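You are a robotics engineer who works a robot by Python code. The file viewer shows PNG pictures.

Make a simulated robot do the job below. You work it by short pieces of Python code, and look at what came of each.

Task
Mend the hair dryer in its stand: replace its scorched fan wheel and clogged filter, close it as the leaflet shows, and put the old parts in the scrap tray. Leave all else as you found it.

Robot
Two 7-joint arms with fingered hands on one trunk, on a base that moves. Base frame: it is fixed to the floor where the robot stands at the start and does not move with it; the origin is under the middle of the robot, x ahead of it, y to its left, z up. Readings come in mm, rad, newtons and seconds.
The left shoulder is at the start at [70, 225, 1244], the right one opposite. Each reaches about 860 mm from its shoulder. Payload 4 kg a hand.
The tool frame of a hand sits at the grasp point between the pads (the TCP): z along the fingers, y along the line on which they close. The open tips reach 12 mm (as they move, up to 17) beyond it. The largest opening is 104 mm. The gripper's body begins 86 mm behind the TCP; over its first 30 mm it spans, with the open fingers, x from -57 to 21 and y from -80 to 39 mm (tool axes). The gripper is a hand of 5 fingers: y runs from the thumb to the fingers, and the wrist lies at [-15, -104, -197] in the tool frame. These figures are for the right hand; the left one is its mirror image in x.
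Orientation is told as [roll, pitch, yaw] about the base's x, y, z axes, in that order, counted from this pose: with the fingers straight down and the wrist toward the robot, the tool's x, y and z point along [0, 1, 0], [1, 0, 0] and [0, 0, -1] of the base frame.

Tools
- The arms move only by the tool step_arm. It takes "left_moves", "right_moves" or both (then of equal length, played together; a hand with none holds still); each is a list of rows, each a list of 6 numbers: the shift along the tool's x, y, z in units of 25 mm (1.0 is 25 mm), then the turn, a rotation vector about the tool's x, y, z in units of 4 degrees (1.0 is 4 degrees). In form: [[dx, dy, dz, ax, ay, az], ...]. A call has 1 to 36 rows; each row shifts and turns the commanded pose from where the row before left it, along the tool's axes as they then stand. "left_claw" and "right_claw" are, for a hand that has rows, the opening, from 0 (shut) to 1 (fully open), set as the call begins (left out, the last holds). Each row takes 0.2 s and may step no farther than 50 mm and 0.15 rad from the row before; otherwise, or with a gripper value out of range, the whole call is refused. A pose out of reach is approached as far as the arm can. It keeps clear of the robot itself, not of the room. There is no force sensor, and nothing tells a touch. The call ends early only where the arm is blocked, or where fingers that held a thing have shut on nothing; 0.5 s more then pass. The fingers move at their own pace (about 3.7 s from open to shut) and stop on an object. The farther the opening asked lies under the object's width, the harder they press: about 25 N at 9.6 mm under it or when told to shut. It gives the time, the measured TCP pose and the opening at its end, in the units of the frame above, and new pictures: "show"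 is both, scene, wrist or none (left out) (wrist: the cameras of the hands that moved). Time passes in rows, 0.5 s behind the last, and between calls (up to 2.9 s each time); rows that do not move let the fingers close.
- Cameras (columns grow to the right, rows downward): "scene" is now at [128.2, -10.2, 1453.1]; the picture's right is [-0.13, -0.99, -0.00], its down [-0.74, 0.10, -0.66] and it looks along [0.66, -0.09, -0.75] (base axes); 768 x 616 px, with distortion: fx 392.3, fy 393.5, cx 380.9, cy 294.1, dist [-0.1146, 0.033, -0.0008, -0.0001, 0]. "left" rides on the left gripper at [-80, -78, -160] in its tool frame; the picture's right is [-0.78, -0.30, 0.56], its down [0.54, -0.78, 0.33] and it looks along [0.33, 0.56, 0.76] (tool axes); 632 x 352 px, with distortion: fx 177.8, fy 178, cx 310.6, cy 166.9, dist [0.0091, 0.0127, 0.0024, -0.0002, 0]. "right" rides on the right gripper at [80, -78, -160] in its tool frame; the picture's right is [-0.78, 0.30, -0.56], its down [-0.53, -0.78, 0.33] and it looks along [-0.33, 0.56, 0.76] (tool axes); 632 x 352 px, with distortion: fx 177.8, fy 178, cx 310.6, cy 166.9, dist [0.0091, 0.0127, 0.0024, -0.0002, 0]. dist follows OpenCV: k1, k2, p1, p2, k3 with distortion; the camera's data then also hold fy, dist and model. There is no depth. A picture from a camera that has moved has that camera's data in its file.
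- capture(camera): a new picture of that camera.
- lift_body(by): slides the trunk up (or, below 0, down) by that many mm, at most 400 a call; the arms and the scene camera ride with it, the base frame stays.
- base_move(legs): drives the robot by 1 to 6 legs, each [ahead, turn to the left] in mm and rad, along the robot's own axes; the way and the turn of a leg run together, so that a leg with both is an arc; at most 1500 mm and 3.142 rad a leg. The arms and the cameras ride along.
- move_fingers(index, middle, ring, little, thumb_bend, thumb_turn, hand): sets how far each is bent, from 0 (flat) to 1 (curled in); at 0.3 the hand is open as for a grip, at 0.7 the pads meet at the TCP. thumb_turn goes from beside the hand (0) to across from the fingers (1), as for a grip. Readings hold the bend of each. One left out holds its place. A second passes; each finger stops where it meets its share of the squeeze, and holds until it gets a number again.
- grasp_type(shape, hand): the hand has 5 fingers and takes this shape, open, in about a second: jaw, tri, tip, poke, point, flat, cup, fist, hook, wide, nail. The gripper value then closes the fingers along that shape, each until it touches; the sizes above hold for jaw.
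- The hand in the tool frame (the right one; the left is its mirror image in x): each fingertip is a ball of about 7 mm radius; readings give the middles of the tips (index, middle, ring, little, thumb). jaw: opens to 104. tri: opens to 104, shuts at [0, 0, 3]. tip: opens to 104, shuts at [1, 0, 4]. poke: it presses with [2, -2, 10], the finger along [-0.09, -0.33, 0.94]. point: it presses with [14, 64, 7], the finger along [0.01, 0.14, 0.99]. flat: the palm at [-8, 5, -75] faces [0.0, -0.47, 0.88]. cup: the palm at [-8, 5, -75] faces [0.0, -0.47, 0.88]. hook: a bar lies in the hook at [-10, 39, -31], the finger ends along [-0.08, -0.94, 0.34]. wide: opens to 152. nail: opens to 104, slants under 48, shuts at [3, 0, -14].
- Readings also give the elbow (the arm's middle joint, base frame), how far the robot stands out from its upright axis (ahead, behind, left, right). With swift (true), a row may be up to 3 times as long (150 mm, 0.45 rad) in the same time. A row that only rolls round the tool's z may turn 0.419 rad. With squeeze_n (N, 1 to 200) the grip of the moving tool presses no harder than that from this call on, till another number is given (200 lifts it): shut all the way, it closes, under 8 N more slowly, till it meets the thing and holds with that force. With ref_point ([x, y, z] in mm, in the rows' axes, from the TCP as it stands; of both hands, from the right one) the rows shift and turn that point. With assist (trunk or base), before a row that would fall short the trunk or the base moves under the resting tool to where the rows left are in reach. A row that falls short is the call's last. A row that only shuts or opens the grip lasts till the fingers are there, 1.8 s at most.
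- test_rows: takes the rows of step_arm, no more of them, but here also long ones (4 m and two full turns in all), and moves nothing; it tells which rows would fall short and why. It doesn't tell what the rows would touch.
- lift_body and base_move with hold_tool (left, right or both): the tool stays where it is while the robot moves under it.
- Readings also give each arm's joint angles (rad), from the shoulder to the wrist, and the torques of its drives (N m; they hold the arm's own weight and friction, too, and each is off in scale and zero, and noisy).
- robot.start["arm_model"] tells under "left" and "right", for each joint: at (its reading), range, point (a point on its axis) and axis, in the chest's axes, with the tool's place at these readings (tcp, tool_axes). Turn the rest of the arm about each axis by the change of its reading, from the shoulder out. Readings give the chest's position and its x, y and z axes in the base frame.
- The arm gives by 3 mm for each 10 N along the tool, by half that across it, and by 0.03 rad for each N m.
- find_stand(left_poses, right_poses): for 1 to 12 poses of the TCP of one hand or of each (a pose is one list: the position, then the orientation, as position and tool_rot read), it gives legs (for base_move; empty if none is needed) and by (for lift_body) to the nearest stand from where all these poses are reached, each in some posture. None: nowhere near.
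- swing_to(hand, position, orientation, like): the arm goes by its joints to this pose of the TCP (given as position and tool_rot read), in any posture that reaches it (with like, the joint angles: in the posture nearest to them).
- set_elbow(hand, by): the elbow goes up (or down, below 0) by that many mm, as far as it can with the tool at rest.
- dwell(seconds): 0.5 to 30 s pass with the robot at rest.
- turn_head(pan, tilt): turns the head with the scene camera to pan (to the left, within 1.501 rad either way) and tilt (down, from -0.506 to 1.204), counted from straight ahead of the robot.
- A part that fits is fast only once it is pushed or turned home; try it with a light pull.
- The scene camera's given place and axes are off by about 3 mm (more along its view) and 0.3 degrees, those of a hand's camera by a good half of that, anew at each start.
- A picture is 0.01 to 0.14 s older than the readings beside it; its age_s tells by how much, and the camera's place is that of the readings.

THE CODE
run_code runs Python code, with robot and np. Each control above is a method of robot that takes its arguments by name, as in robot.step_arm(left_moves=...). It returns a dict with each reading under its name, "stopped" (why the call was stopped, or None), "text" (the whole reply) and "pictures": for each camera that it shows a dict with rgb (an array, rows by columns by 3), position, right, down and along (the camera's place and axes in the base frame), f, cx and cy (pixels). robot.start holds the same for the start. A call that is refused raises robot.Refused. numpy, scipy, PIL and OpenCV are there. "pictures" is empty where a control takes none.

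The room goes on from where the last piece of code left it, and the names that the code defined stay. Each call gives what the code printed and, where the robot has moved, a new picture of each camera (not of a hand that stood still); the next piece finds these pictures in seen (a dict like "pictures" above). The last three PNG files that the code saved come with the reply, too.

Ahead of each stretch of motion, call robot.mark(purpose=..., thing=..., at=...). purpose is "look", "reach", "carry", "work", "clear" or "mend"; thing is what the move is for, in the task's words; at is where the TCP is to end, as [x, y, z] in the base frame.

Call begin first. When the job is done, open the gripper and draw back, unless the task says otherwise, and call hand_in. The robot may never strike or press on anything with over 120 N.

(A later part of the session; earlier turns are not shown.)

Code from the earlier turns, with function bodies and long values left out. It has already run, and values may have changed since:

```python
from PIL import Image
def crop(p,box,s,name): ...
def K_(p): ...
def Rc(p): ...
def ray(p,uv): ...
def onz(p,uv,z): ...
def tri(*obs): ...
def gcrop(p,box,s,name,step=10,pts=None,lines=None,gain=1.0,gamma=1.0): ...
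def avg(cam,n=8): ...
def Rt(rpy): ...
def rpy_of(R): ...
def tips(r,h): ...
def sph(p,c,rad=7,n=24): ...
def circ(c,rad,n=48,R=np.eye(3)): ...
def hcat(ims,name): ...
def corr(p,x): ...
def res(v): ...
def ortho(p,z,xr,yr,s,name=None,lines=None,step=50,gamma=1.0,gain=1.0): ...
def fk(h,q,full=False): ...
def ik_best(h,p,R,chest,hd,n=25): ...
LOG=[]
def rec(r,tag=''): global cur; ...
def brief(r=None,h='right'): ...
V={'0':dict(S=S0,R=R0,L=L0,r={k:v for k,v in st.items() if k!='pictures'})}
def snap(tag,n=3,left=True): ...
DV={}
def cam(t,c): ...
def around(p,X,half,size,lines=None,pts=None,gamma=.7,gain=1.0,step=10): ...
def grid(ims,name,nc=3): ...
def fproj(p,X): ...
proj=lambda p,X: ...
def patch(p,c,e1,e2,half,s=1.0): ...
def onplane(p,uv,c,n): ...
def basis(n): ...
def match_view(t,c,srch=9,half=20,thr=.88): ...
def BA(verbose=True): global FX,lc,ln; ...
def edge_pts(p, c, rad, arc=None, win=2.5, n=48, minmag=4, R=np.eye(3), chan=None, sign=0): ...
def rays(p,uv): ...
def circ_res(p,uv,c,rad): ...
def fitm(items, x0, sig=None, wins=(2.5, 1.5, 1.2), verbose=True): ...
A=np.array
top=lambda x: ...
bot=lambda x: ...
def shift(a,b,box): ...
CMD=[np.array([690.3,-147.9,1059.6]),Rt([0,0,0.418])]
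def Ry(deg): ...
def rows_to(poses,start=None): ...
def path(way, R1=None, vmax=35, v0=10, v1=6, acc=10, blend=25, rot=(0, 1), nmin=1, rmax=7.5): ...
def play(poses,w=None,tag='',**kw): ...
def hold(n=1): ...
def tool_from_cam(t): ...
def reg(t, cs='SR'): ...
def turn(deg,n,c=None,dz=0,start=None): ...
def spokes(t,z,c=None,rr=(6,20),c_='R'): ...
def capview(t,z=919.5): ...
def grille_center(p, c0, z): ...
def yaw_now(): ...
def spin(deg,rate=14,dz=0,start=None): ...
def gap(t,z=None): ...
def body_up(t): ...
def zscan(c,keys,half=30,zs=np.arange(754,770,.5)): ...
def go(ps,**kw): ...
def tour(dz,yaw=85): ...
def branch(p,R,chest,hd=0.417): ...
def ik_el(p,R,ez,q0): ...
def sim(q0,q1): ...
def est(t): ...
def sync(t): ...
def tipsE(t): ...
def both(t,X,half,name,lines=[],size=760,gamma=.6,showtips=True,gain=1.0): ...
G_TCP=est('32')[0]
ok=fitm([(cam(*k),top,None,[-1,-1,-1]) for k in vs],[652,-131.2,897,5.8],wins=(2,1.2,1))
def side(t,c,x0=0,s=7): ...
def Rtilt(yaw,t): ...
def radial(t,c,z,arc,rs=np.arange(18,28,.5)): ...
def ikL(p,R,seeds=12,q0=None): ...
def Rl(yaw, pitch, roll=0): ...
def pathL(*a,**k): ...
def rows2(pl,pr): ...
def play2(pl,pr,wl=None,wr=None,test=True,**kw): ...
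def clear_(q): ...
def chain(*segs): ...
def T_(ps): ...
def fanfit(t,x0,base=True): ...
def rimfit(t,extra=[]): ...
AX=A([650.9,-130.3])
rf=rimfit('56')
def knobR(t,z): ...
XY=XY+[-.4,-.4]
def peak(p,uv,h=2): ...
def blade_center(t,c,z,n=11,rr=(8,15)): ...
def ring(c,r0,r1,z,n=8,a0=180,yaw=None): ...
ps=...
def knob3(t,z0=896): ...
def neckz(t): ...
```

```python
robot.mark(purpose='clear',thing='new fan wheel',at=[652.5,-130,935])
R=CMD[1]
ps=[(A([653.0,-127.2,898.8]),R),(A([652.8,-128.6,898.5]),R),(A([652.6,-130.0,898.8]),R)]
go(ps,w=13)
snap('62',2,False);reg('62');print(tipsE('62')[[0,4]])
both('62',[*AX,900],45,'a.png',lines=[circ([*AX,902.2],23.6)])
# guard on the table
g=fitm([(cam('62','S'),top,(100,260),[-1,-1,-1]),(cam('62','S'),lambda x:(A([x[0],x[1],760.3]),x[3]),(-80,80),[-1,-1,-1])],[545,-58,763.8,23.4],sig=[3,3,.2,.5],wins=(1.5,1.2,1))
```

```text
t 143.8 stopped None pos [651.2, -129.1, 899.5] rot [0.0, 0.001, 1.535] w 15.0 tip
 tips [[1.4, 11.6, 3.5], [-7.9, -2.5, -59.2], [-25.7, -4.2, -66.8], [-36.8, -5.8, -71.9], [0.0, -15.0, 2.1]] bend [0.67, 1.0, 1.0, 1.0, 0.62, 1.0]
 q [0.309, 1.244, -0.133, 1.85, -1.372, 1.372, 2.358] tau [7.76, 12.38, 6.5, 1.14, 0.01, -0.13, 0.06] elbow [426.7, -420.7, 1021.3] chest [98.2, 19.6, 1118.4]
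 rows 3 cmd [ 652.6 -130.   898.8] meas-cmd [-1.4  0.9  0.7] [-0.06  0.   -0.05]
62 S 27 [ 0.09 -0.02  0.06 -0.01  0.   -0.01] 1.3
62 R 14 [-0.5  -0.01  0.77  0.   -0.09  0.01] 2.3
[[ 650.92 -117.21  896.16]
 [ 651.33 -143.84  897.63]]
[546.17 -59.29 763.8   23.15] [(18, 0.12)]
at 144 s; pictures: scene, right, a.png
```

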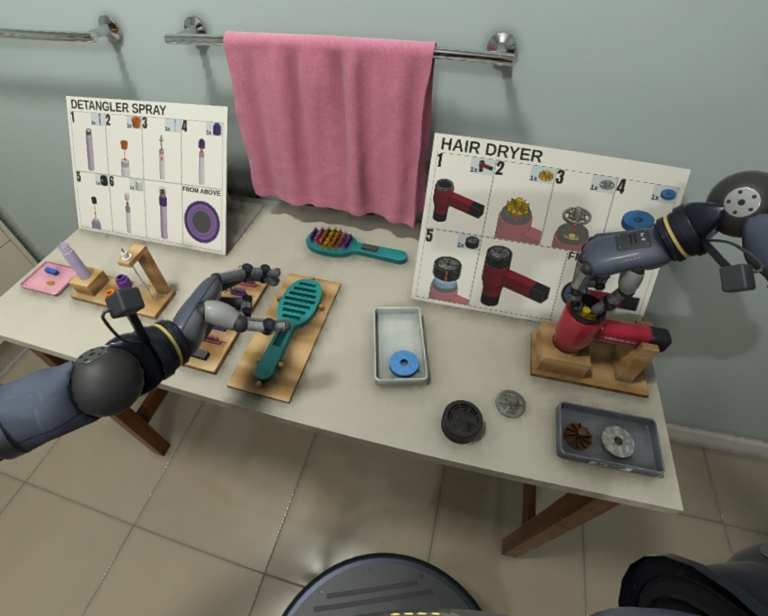

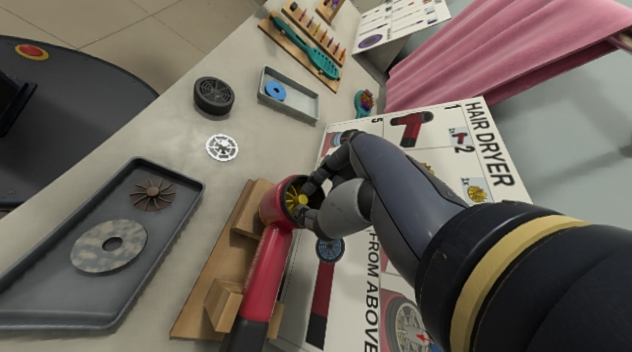

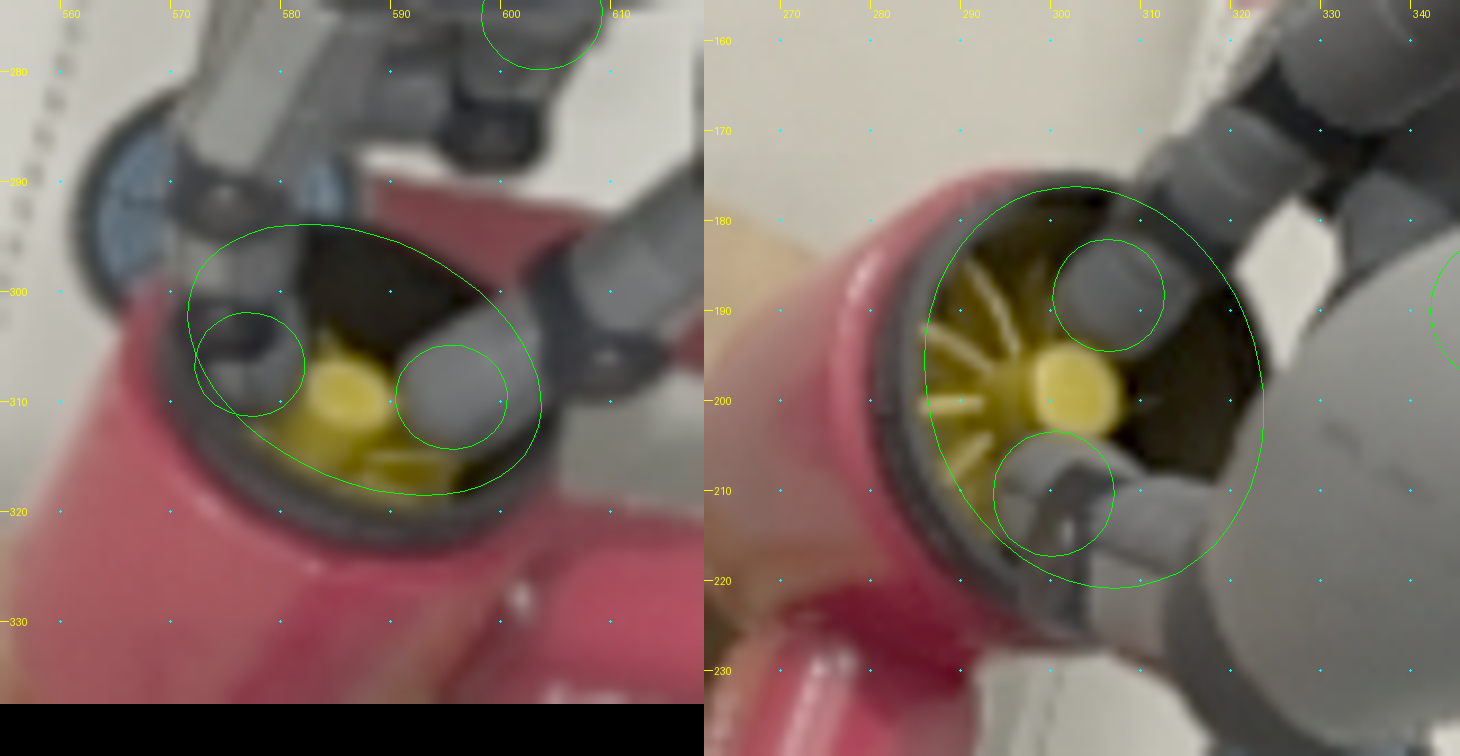

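```python
print(knob3('62',895),neckz('62'))
g=fitm([(cam('62','R'),top,(100,260),[-1,-1,-1]),(cam('62','R'),top,(-80,80),[-1,-1,-1]),(cam('62','S'),top,(100,260),[1,1,1]),(cam('62','S'),lambda x:(A([x[0],x[1],760.3]),x[3]),(-80,80),[1,1,1])],[545,-58,763.8,23.4],sig=[3,3,.2,.5],wins=(1.5,1.2,1))
both('62',[545,-58,770],40,'a.png',lines=[circ(g[:3],g[3]),circ([g[0],g[1],778],5.25)],showtips=False,gamma=1)
ps=path([[652.6,-130,945],[560,-66,925],[g[0],g[1],850],[g[0],g[1],800]],Ry(85),v0=6,vmax=32,acc=8,blend=[22,45,25],rot=(.25,.9))
print(len(ps),T_(ps))
CH=A(cur['chest position']);RZ=A(cur['chest axes']).T
q=A(cur['right_joint angles'])
for p,R in ps+[(A([g[0],g[1],777]),Ry(85))]:
    q,e=ik_el(p,R,960,q);print(p.round(0),round(e,2),clear_(q)[1:],q.round(2))
for t,r in LOG:
    if 88<r['time_s']<106: print(t,r['time_s'],r['right_position'],r['right_width'],r['right_fingertips'][0],r['right_fingertips'][4],r.get('cmd',[None])[0])
```

```text
[ 651.09 -130.28  895.      5.98] [(15, 0.17), (11, 0.19), (15, 0.31), (8, 0.11)]
[ 651.07 -130.55  892.56] [(19, 0.18), (14, 0.13)]
[ 651.09 -130.28  895.      5.98] [ 651.07 -130.55  892.56]
[543.99 -58.1  763.79  23.95] [(22, 0.26), (22, 0.27), (22, 0.29), (22, 0.17)]
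12 every row is in reach
[ 653. -130.  908.] 0.0 (0, 97, 895) [ 0.31  1.01  0.08  1.85 -1.54  1.64  2.39]
[ 653. -130.  924.] 0.0 (8, 105, 911) [ 0.36  1.    0.09  1.85 -1.54  1.69  2.42]
[ 643. -124.  941.] 0.0 (26, 121, 912) [ 0.4   0.99  0.1   1.89 -1.53  1.73  2.48]
[ 620. -108.  938.] 0.0 (23, 139, 912) [ 0.34  1.    0.1   1.99 -1.52  1.68  2.56]
[596. -91. 933.] 0.0 (32, 156, 912) [ 0.29  1.02  0.09  2.09 -1.52  1.62  2.64]
[574. -76. 923.] 0.0 (54, 170, 911) [ 0.24  1.03  0.08  2.19 -1.55  1.55  2.71]
[557. -65. 902.] 0.0 (36, 173, 890) [ 0.16  1.05  0.05  2.25 -1.59  1.47  2.74]
[549. -61. 874.] 0.0 (22, 165, 862) [ 0.07  1.06  0.03  2.27 -1.65  1.37  2.72]
[545. -59. 846.] 0.0 (26, 155, 834) [-0.01  1.07 -0.01  2.27 -1.71  1.28  2.7 ]
[544. -58. 824.] 0.0 (27, 144, 812) [-0.05  1.08 -0.05  2.25 -1.75  1.21  2.68]
[544. -58. 809.] 0.0 (27, 136, 796) [-0.07  1.08 -0.08  2.23 -1.77  1.17  2.66]
[544. -58. 800.] 0.0 (26, 132, 788) [-0.08  1.08 -0.1   2.22 -1.78  1.14  2.65]
[544. -58. 777.] 0.0 (8, 120, 765) [-0.09  1.08 -0.16  2.19 -1.81  1.07  2.62]
 88.8 [651.6, -130.7, 928.7] 20.6 [0.6, 17.3, 4.3] [-0.4, -17.5, 3.2] [ 652.2 -130.7  928. ]
 90.1 [651.6, -130.7, 909.9] 11.2 [0.7, 12.1, 4.3] [0.1, -13.4, 3.2] [ 651.8 -130.4  911. ]
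 91.5 [652.1, -129.3, 900.3] 14.3 [0.7, 12.1, 4.3] [-0.4, -13.9, 2.9] [ 651.9 -130.5  897.5]
 92.6 [651.4, -129.5, 898.6] 11.8 [1.1, 10.0, 2.0] [0.3, -12.4, 2.2] [ 651.7 -130.3  895. ]
 93.5 [651.8, -129.8, 898.0] 9.9 [4.8, 9.1, 4.8] [0.5, -12.0, 2.4] [ 651.7 -130.3  895. ]
 95.0 [650.8, -129.2, 904.5] 9.5 [2.1, 5.2, 1.6] [0.7, -5.9, 2.2] [ 651.7 -130.3  905. ]
 96.5 [651.5, -130.9, 907.2] 14.3 [1.6, 12.5, 4.4] [-0.2, -15.8, 3.1] [ 652.2 -130.9  907. ]
 97.9 [652.8, -129.1, 899.2] 11.8 [1.6, 12.5, 4.4] [-0.1, -11.9, 2.7] [ 652.3 -131.1  894.5]
 99.3 [651.7, -130.3, 896.8] 10.9 [1.9, 12.0, 4.6] [-0.2, -10.3, 2.1] [ 651.6 -131.9  893.5]
 100.4 [651.7, -130.1, 896.1] 7.7 [2.1, 10.3, 4.0] [-1.3, -10.3, 2.0] [ 651.6 -131.9  893.5]
 101.7 [651.2, -130.5, 897.9] 7.4 [2.1, 10.3, 4.0] [-0.4, -9.6, 2.5] [ 651.9 -131.   899.5]
 102.3 [652.1, -130.3, 898.9] 7.4 [2.1, 10.3, 4.0] [-0.4, -9.6, 2.5] [ 651.9 -131.   902.5]
 103.2 [651.8, -130.8, 899.4] 7.4 [2.1, 10.3, 4.0] [-0.4, -9.6, 2.5] None
at 144 s; pictures: scene, a.png
```

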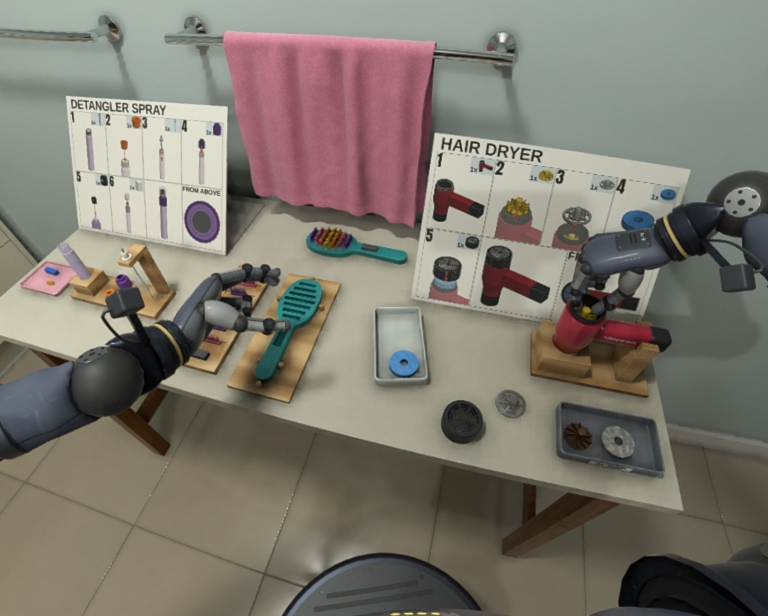

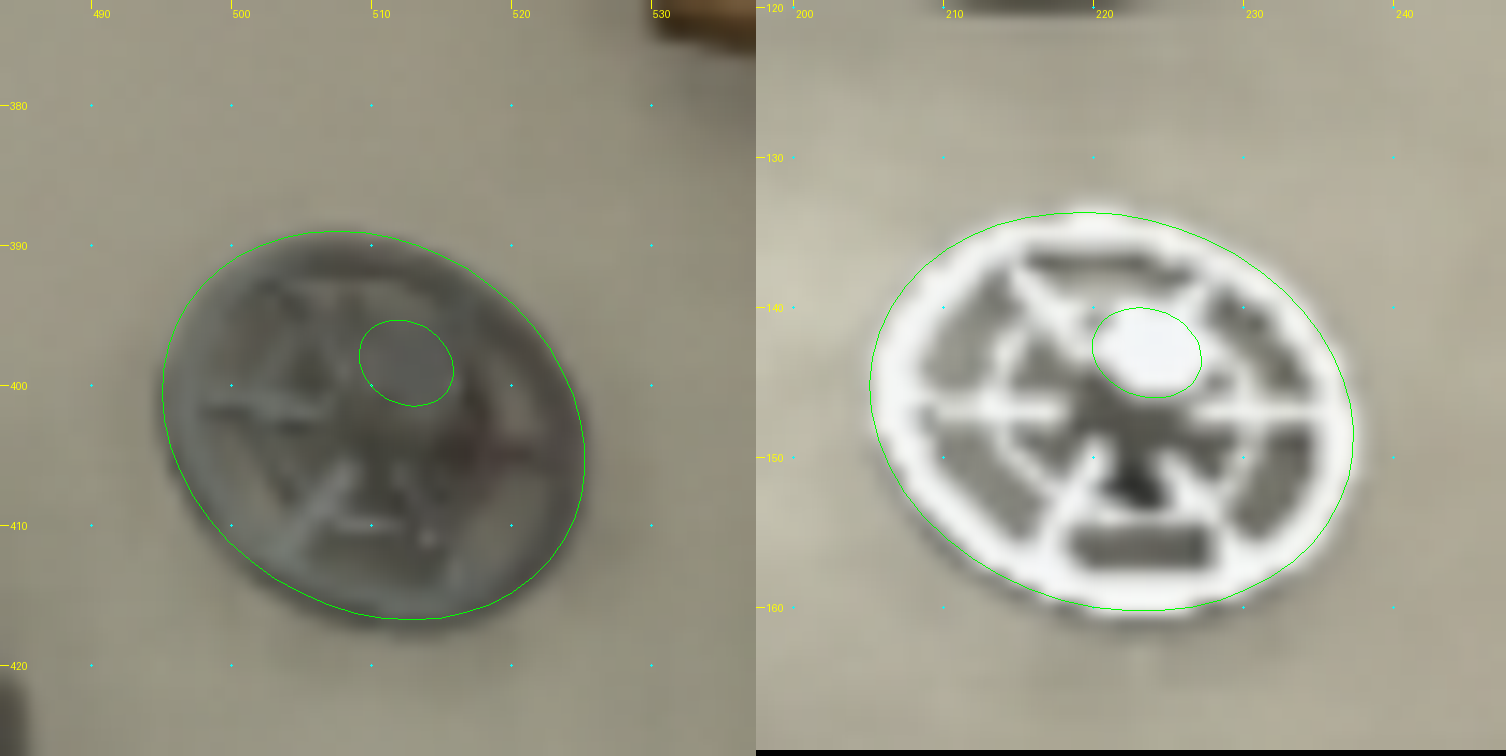

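```python
robot.mark(purpose='reach',thing='guard',at=[544.3,-58,777.5])
ps=path([[652.6,-130,945],[560,-66,925],[544.3,-58,850],[544.3,-58,798]],Ry(85),v0=6,vmax=32,acc=8,blend=[22,45,25],rot=(.25,.9))
go(ps)
snap('63',3,False);reg('63');print(est('63')[0],tipsE('63')[[0,4]])
g=fitm([(cam('63','R'),top,(-100,20),[-1,-1,-1]),(cam('63','S'),lambda x:(A([x[0],x[1],760.3]),x[3]),(-80,80),[1,1,1])],[544.3,-58,763.8,23.6],sig=[3,3,.2,.2],wins=(1.5,1.2,1))
both('63',[545,-58,778],45,'a.png',lines=[circ(g[:3],g[3]),circ([g[0],g[1],778],5.25)],gamma=1)
around(cam('63','S'),A([*AX,895]),40,700,lines=[circ([*AX,895],6)]).save('b.png')
for t,r in LOG:
    if 72<r['time_s']<88: print(t,r['time_s'],r['right_position'],r['right_width'],r['right_fingertips'][0],r['right_fingertips'][4],r.get('cmd',[None])[0])
```

```text
t 146.7 stopped None pos [542.9, -57.0, 798.7] rot [0.002, -0.004, 1.489] w 14.0 tip
 tips [[0.2, 13.1, 3.6], [-9.0, -3.0, -48.7], [-25.1, -6.8, -56.1], [-37.1, -8.7, -61.7], [-0.5, -14.8, 2.2]] bend [0.65, 0.93, 0.95, 0.96, 0.65, 1.0]
 q [-0.045, 1.185, -0.201, 2.217, -1.74, 1.025, 2.663] tau [4.42, 9.9, 5.81, 3.36, 0.16, -0.8, 0.03] elbow [390.2, -430.9, 988.1] chest [98.3, 19.2, 1118.8]
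 rows 12 cmd [544.3 -58.  798. ] meas-cmd [-1.4  1.   0.7] [0.24 0.09 0.31]
63 S 33 [ 0.05  0.    0.09 -0.01  0.01 -0.01] 2.9
63 R 5 [-0.25  0.18  0.64 -0.02 -0.09  0.02] 2.6
[542.68 -57.97 798.41] [[543.57 -44.89 794.84]
 [541.94 -72.75 796.18]]
[544.08 -58.24 763.86  23.6 ] [(17, 0.08), (22, 0.16)]
 74.2 [517.7, -215.3, 848.0] 55.6 [9.1, 35.3, 4.0] [0.8, -34.9, 3.0] [ 520. -215.  850.]
 75.1 [517.8, -215.6, 848.0] 102.5 [1.7, 56.9, 2.7] [-0.1, -58.9, 1.5] None
 77.7 [650.6, -130.8, 934.3] 27.8 [-0.2, 20.3, 4.3] [0.0, -21.3, 2.5] [ 651.8 -130.6  938. ]
 78.9 [652.1, -131.1, 915.3] 20.1 [1.4, 10.8, 1.1] [1.2, -12.1, 1.6] [ 652.2 -130.7  914.2]
 80.4 [652.2, -130.9, 915.5] 6.6 [0.3, 10.2, 4.2] [0.1, -11.1, 3.3] [ 652.2 -130.7  914.2]
 81.4 [651.7, -130.0, 923.7] 6.4 [0.3, 10.2, 4.2] [0.6, -12.3, 2.8] [ 652.2 -130.7  923.2]
 84.2 [543.9, -55.6, 786.8] 6.4 [0.3, 10.2, 4.2] [0.6, -12.3, 2.8] [545. -58. 786.]
 85.1 [545.2, -57.6, 776.5] 6.4 [0.3, 10.2, 4.2] [0.6, -12.3, 2.8] [544.21 -57.12 776.3 ]
at 147 s; pictures: scene, right, a.png, b.png
```

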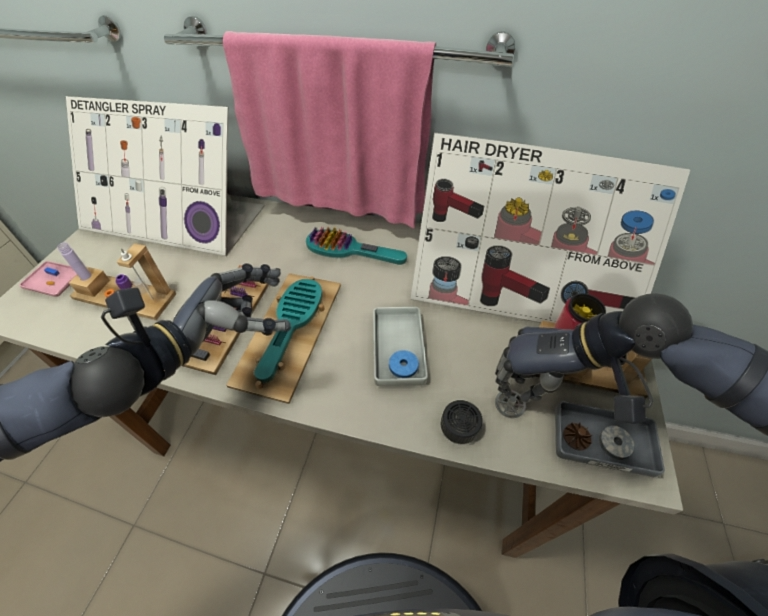

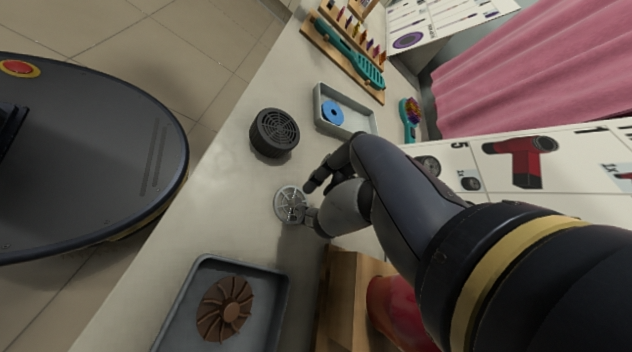

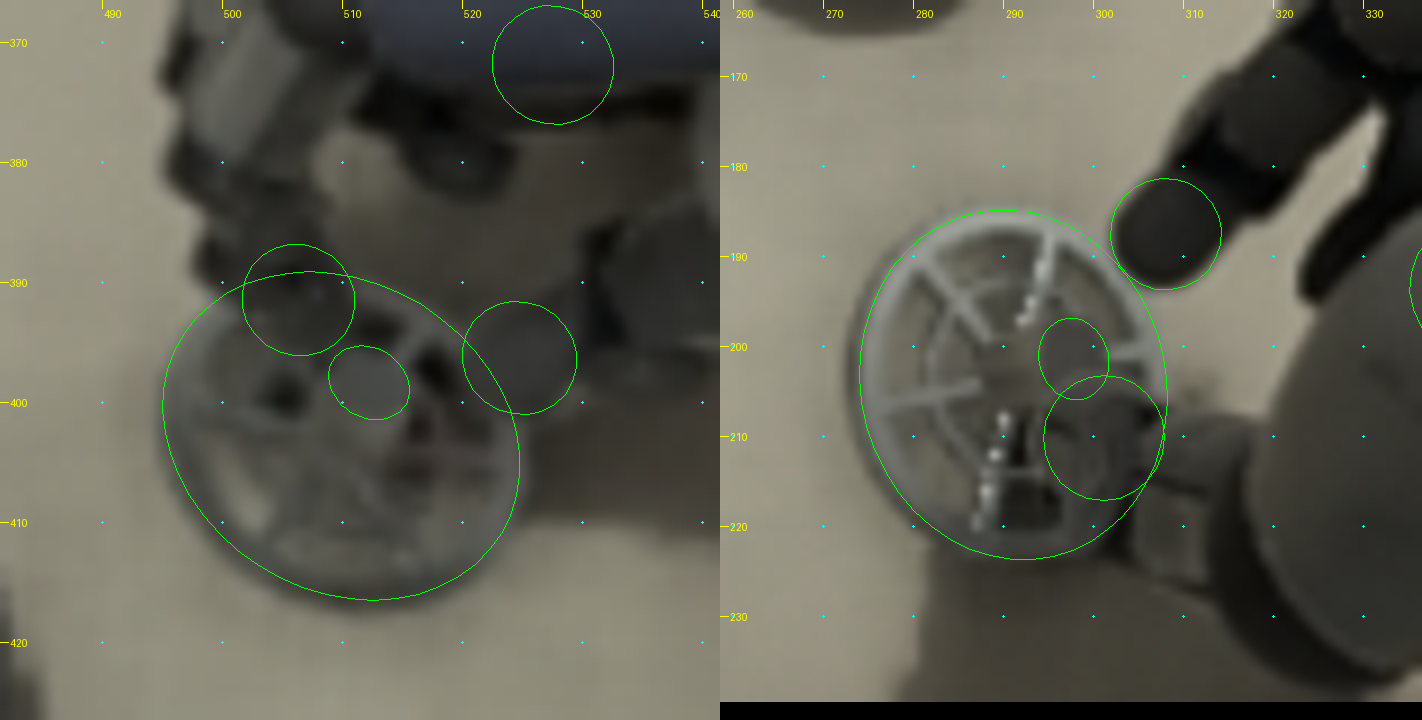

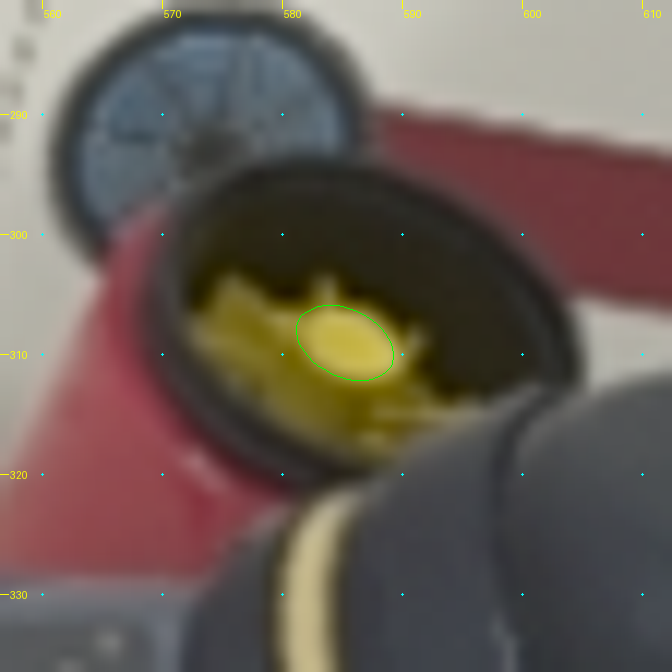

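```python
go(path([[545.4,-57.8,777.5]],v0=6,vmax=8,v1=3,acc=4),w=19)
snap('64',3,False);reg('64');print(est('64')[0],tipsE('64')[[0,4]])
g=fitm([(cam('64','R'),top,(-100,-20),[-1,-1,-1]),(cam('64','S'),lambda x:(A([x[0],x[1],760.3]),x[3]),(-80,80),[1,1,1])],[544.3,-58,763.8,23.6],sig=[3,3,.2,.2],wins=(1.5,1.2,1))
both('64',[545,-58,772],40,'a.png',lines=[circ(g[:3],g[3]),circ([g[0],g[1],778],5.25)],gamma=.7)
```

```text
t 148.0 stopped None pos [546.2, -57.1, 777.0] rot [0.002, -0.004, 1.489] w 19.4 tip
 tips [[0.1, 16.2, 4.2], [-9.0, -3.0, -48.7], [-25.1, -6.8, -56.1], [-37.1, -8.7, -61.7], [0.2, -18.4, 3.4]] bend [0.62, 0.93, 0.95, 0.96, 0.62, 1.0]
 q [-0.054, 1.15, -0.236, 2.18, -1.777, 1.004, 2.63] tau [5.38, 9.69, 5.71, 3.33, 0.2, -0.61, 0.08] elbow [386.3, -422.1, 979.4] chest [98.3, 19.2, 1118.8]
 rows 4 cmd [545.4 -57.8 777.5] meas-cmd [ 0.8  0.7 -0.5] [0.24 0.09 0.31]
64 S 33 [ 0.06 -0.    0.11 -0.01  0.01 -0.02] 3.0
64 R 6 [-0.66  0.33  0.74 -0.04 -0.13  0.02] 4.4
[544.96 -57.46 777.58] [[546.2  -41.3  773.42]
 [543.21 -75.77 774.14]]
[544.2  -58.87 763.85  23.62] [(11, 0.18), (22, 0.13)]
at 148 s; pictures: scene, right, a.png
```

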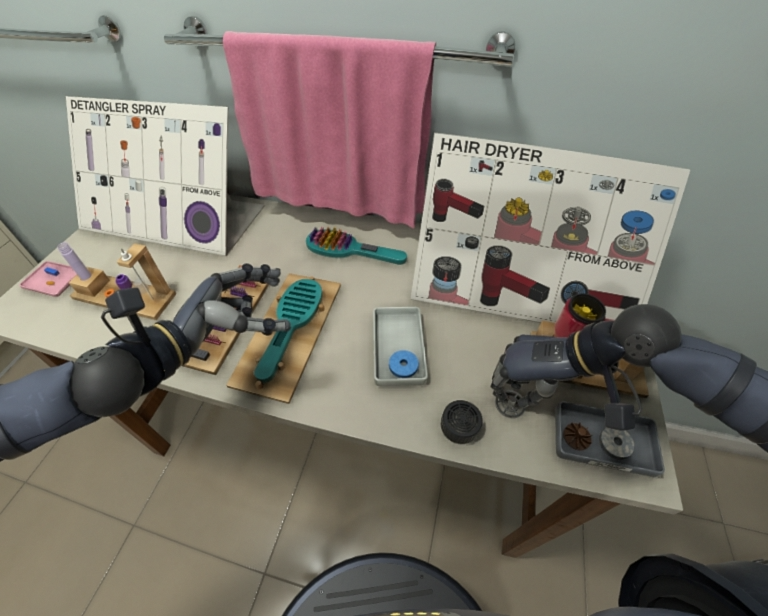

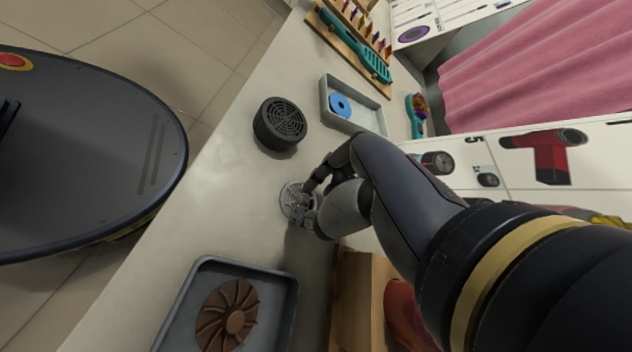

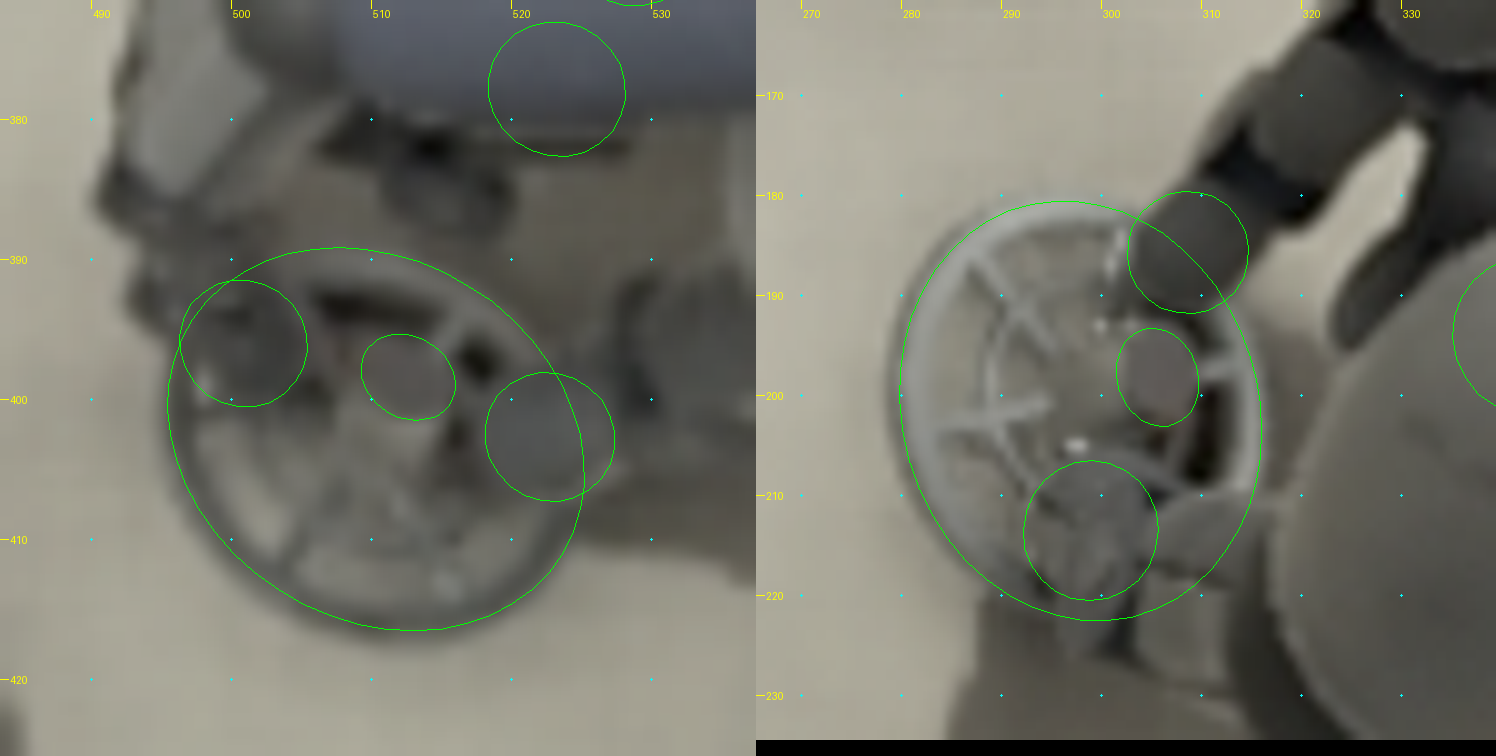

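```python
play(hold(1),w=0,squeeze_n=9)
snap('65',3,False);reg('65');print(est('65')[0],tipsE('65')[[0,4]])
g=fitm([(cam('65','R'),top,(-100,-20),[-1,-1,-1]),(cam('65','S'),lambda x:(A([x[0],x[1],760.3]),x[3]),(-80,80),[1,1,1])],[544.3,-58,763.8,23.6],sig=[3,3,.2,.2],wins=(1.5,1.2,1))
both('65',[545,-58,772],40,'a.png',lines=[circ(g[:3],g[3]),circ([g[0],g[1],778],5.25)],gamma=.7)
T,R=est('65');GT=R.T@(g[:3]-T);print('guard ring top in tool',GT, G_TCP)
print(cur['right_joint angles'])
```

```text
t 149.3 stopped None pos [546.3, -57.1, 777.3] rot [0.002, -0.004, 1.489] w 9.4 tip
 tips [[0.1, 9.7, 3.4], [-7.7, -3.8, -52.0], [-24.5, -7.3, -60.5], [-35.5, -7.7, -66.0], [0.7, -12.5, 2.1]] bend [0.67, 0.96, 0.98, 0.99, 0.66, 1.0]
 q [-0.054, 1.15, -0.236, 2.18, -1.777, 1.005, 2.63] tau [5.08, 9.82, 5.62, 3.42, 0.27, -0.69, 0.02] elbow [386.3, -422.1, 979.4] chest [98.3, 19.2, 1118.8]
 rows 1 cmd [545.4 -57.8 777.5] meas-cmd [ 0.9  0.7 -0.2] [0.24 0.09 0.31]
65 S 33 [ 0.05  0.01  0.08 -0.01  0.01 -0.02] 2.9
65 R 6 [-0.63  0.33  0.72 -0.04 -0.13  0.02] 4.2
[545.05 -57.46 777.82] [[545.75 -47.77 774.44]
 [543.3  -69.85 775.7 ]]
[544.22 -58.83 763.84  23.57] [(11, 0.22), (22, 0.07)]
guard ring top in tool [ 0.66 -1.47 13.98] [544.54 -57.94 776.71]
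[-0.054, 1.15, -0.236, 2.18, -1.777, 1.005, 2.63]
at 149 s; pictures: scene, right, a.png
```

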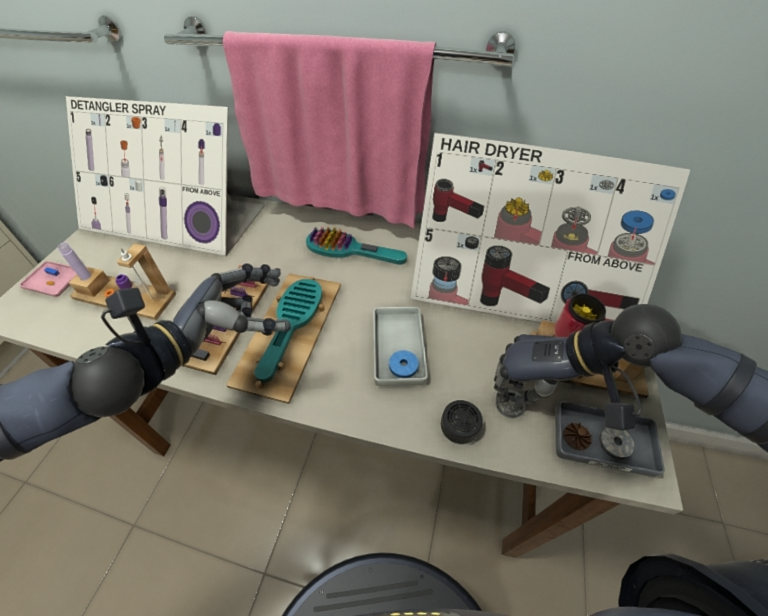

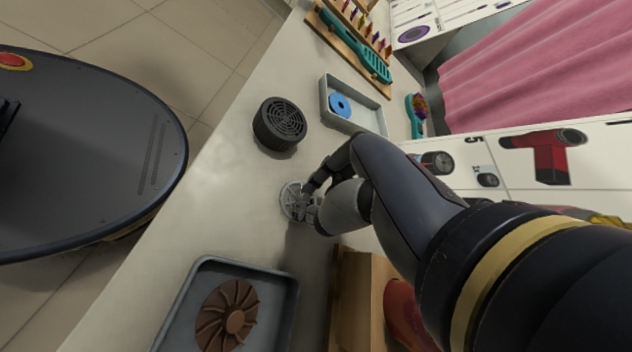

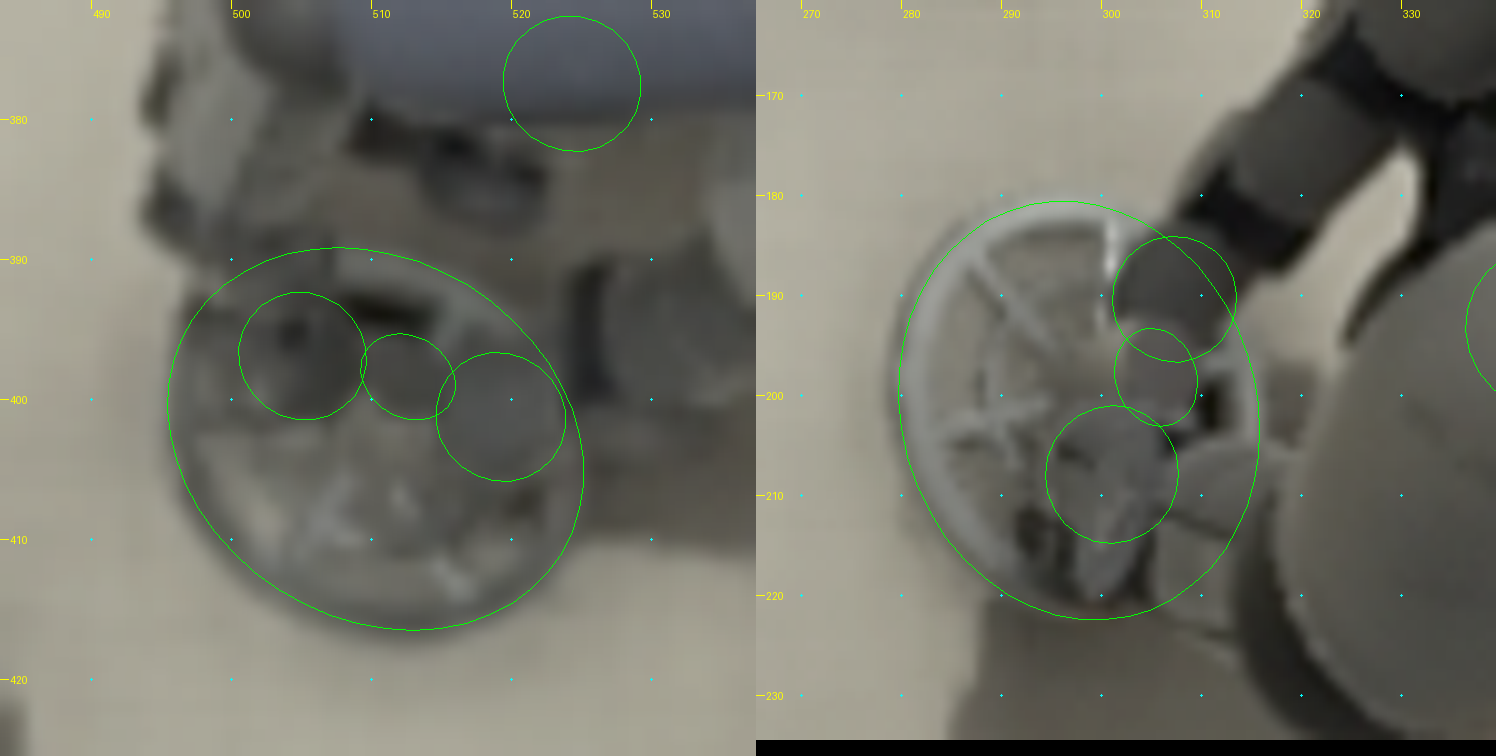

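```python
for t,r in LOG:
    if 80<r['time_s']<86: print(r['time_s'],np.degrees(r['right_tool_rot']))
y0=[np.degrees(r['right_tool_rot'][2]) for t,r in LOG if abs(r['time_s']-80.4)<.05][0]
y1=[np.degrees(r['right_tool_rot'][2]) for t,r in LOG if abs(r['time_s']-85.1)<.05][0]
yw=85+round(y0-y1);print(yw)
tgt=A([651.0,-130.4,902])-Ry(yw)@GT;print(tgt)
robot.mark(purpose='carry',thing='guard',at=[float(v) for v in tgt.round(1)])
ps=path([[545.4,-57.8,860],[562,-68,945],[tgt[0],tgt[1],952],[tgt[0],tgt[1],926]],Ry(yw),v0=6,vmax=30,v1=4,acc=7,blend=[25,40,20])
go(ps)
snap('66',3,False);reg('66');T,R=est('66');print(T,T+R@GT)
both('66',[*AX,908],45,'a.png',lines=[circ(T+R@GT,23.6),circ([*AX,902.2],23.7)],gamma=.6,showtips=False)
both('66',[*AX,908],45,'b.png',gamma=.6,showtips=False)
```

```text
80.4 [ 0.11 -0.11 85.08]
81.4 [ 0.11 -0.11 85.2 ]
84.2 [ 0.11 -0.11 85.2 ]
85.1 [ 0.11  0.   85.08]
85
[ 651.79 -128.99  915.98]
t 152.4 stopped None pos [651.9, -129.0, 925.8] rot [0.002, -0.004, 1.489] w 9.0 tip
 tips [[0.1, 9.7, 3.4], [-8.0, -2.1, -59.3], [-25.0, -5.2, -65.1], [-36.8, -5.8, -68.9], [0.7, -12.5, 2.1]] bend [0.67, 1.0, 1.0, 1.0, 0.66, 1.0]
 q [0.349, 1.271, -0.113, 1.871, -1.353, 1.391, 2.436] tau [7.56, 12.45, 7.12, 1.72, 0.4, -0.67, 0.1] elbow [428.5, -422.3, 1030.6] chest [97.3, 20.3, 1118.3]
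 rows 13 cmd [ 651.79 -128.99  926.  ] meas-cmd [ 0.11 -0.01 -0.2 ] [0.24 0.09 0.31]
66 S 28 [ 0.18  0.07  0.21 -0.    0.   -0.02] 4.0
66 R 14 [-0.6  -0.04  0.03  0.03 -0.03  0.05] 1.7
[ 651.56 -128.89  926.34] [ 650.74 -130.27  912.36]
at 152 s; pictures: scene, right, a.png, b.png
```

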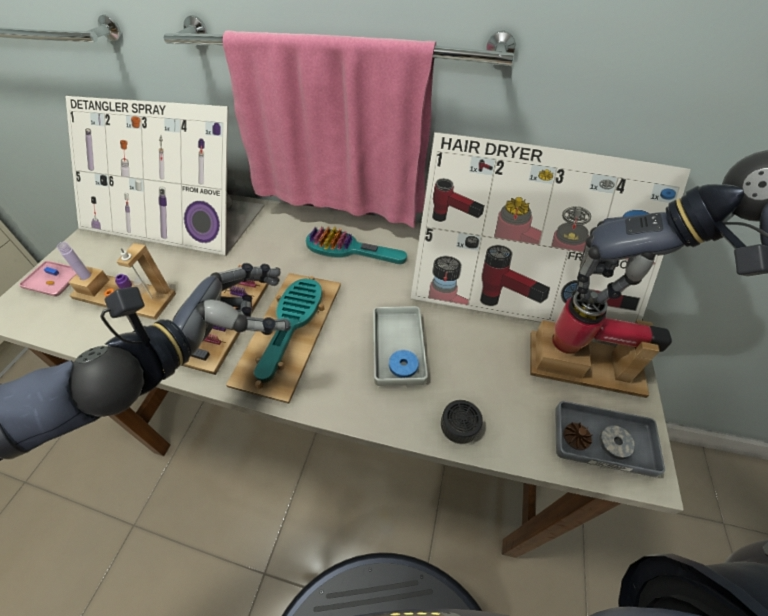

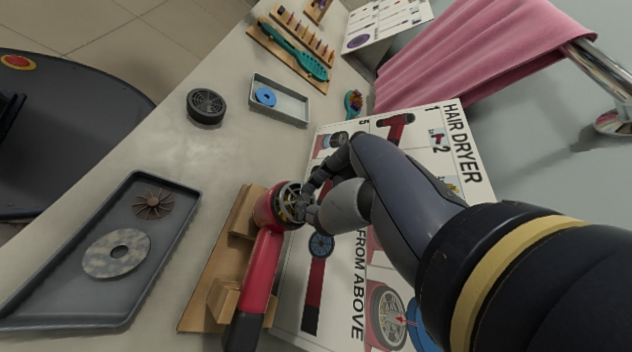

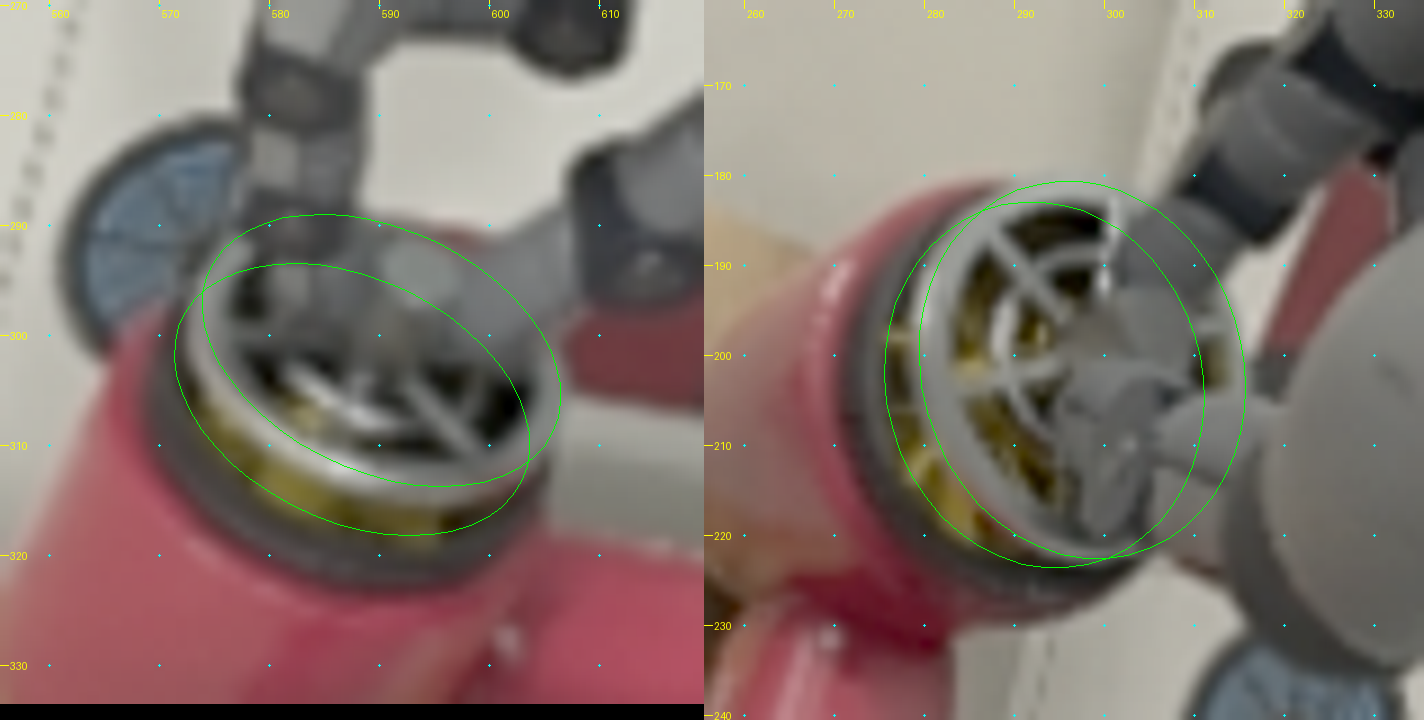

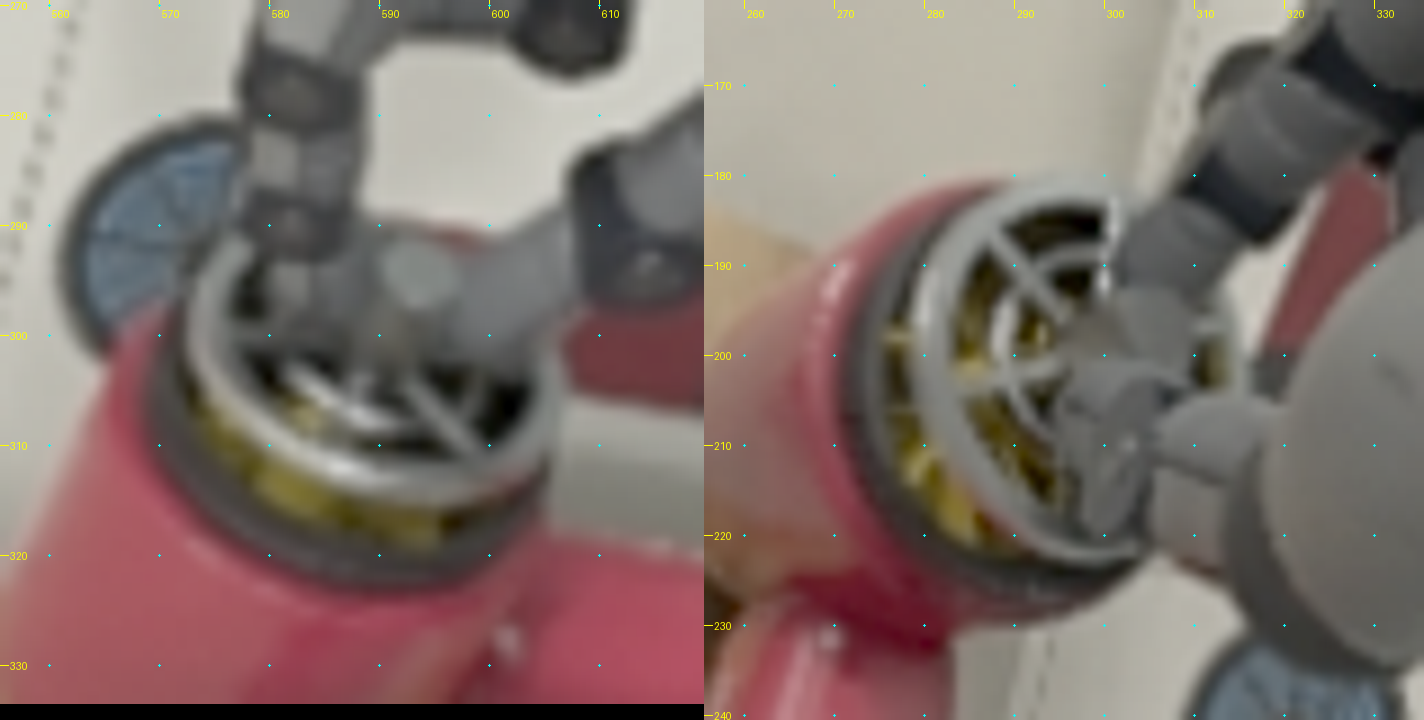

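```python
t='66'
gb=fitm([(cam(t,'S'),top,(-75,75),[-1,-1,-1]),(cam(t,'R'),top,(-95,10),[-1,-1,-1])],[650.8,-130.3,908.8,23.5],sig=[3,3,.4,.15],wins=(1.2,1,1))
rm=fitm([(cam(t,'S'),top,(-45,45),[0,0,1.5]),(cam(t,'R'),top,(-60,-10),[0,0,1.5]),(cam(t,'S'),lambda x:(A([x[0],x[1],x[2]-9.7]),26.3),(-70,70),[1,-1,0]),(cam(t,'R'),lambda x:(A([x[0],x[1],x[2]-9.7]),26.3),(-80,20),[1,-1,0])],[*AX,902.2,23.6],sig=[3,3,.4,.1],wins=(1.2,1,1))
print({k:(v['r']['time_s']) for k,v in V.items() if 72<v['r']['time_s']<90})
```

```text
[ 650.66 -129.42  908.8    23.5 ] [(21, 0.29), (15, 0.19)]
[ 651.09 -130.64  902.26   23.62] [(10, 0.41), (4, 0.33), (19, 0.14), (14, 0.19)]
{'27': 77.7, '28': 78.9, '29': 80.4, '30': 81.4, '31': 84.2, '32': 85.1, '33': 88.8}
at 152 s; pictures: none, as the robot has not moved
```

```python
for t in ['27','30']:
    if (t,'S') not in DV: reg(t)
t='30'
gb0=fitm([(cam(t,'S'),top,(-75,75),[-1,-1,-1]),(cam(t,'R'),top,(-95,10),[-1,-1,-1])],[650.8,-130.3,907.5,23.5],sig=[3,3,.4,.15],wins=(1.2,1,1))
print(est('30')[0])
both('30',[*AX,908],45,'a.png',gamma=.6,showtips=False)
both('27',[*AX,908],45,'b.png',gamma=.6,showtips=False)
both('66',[*AX,908],45,'c.png',gamma=.6,showtips=False,lines=[circ(gb[:3],gb[3])])
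```

```text
[ 651.96 -131.49  907.47   23.54] [(21, 0.2), (15, 0.2)]
[ 651.96 -130.81  923.77]
at 152 s; pictures: a.png, b.png, c.png
```

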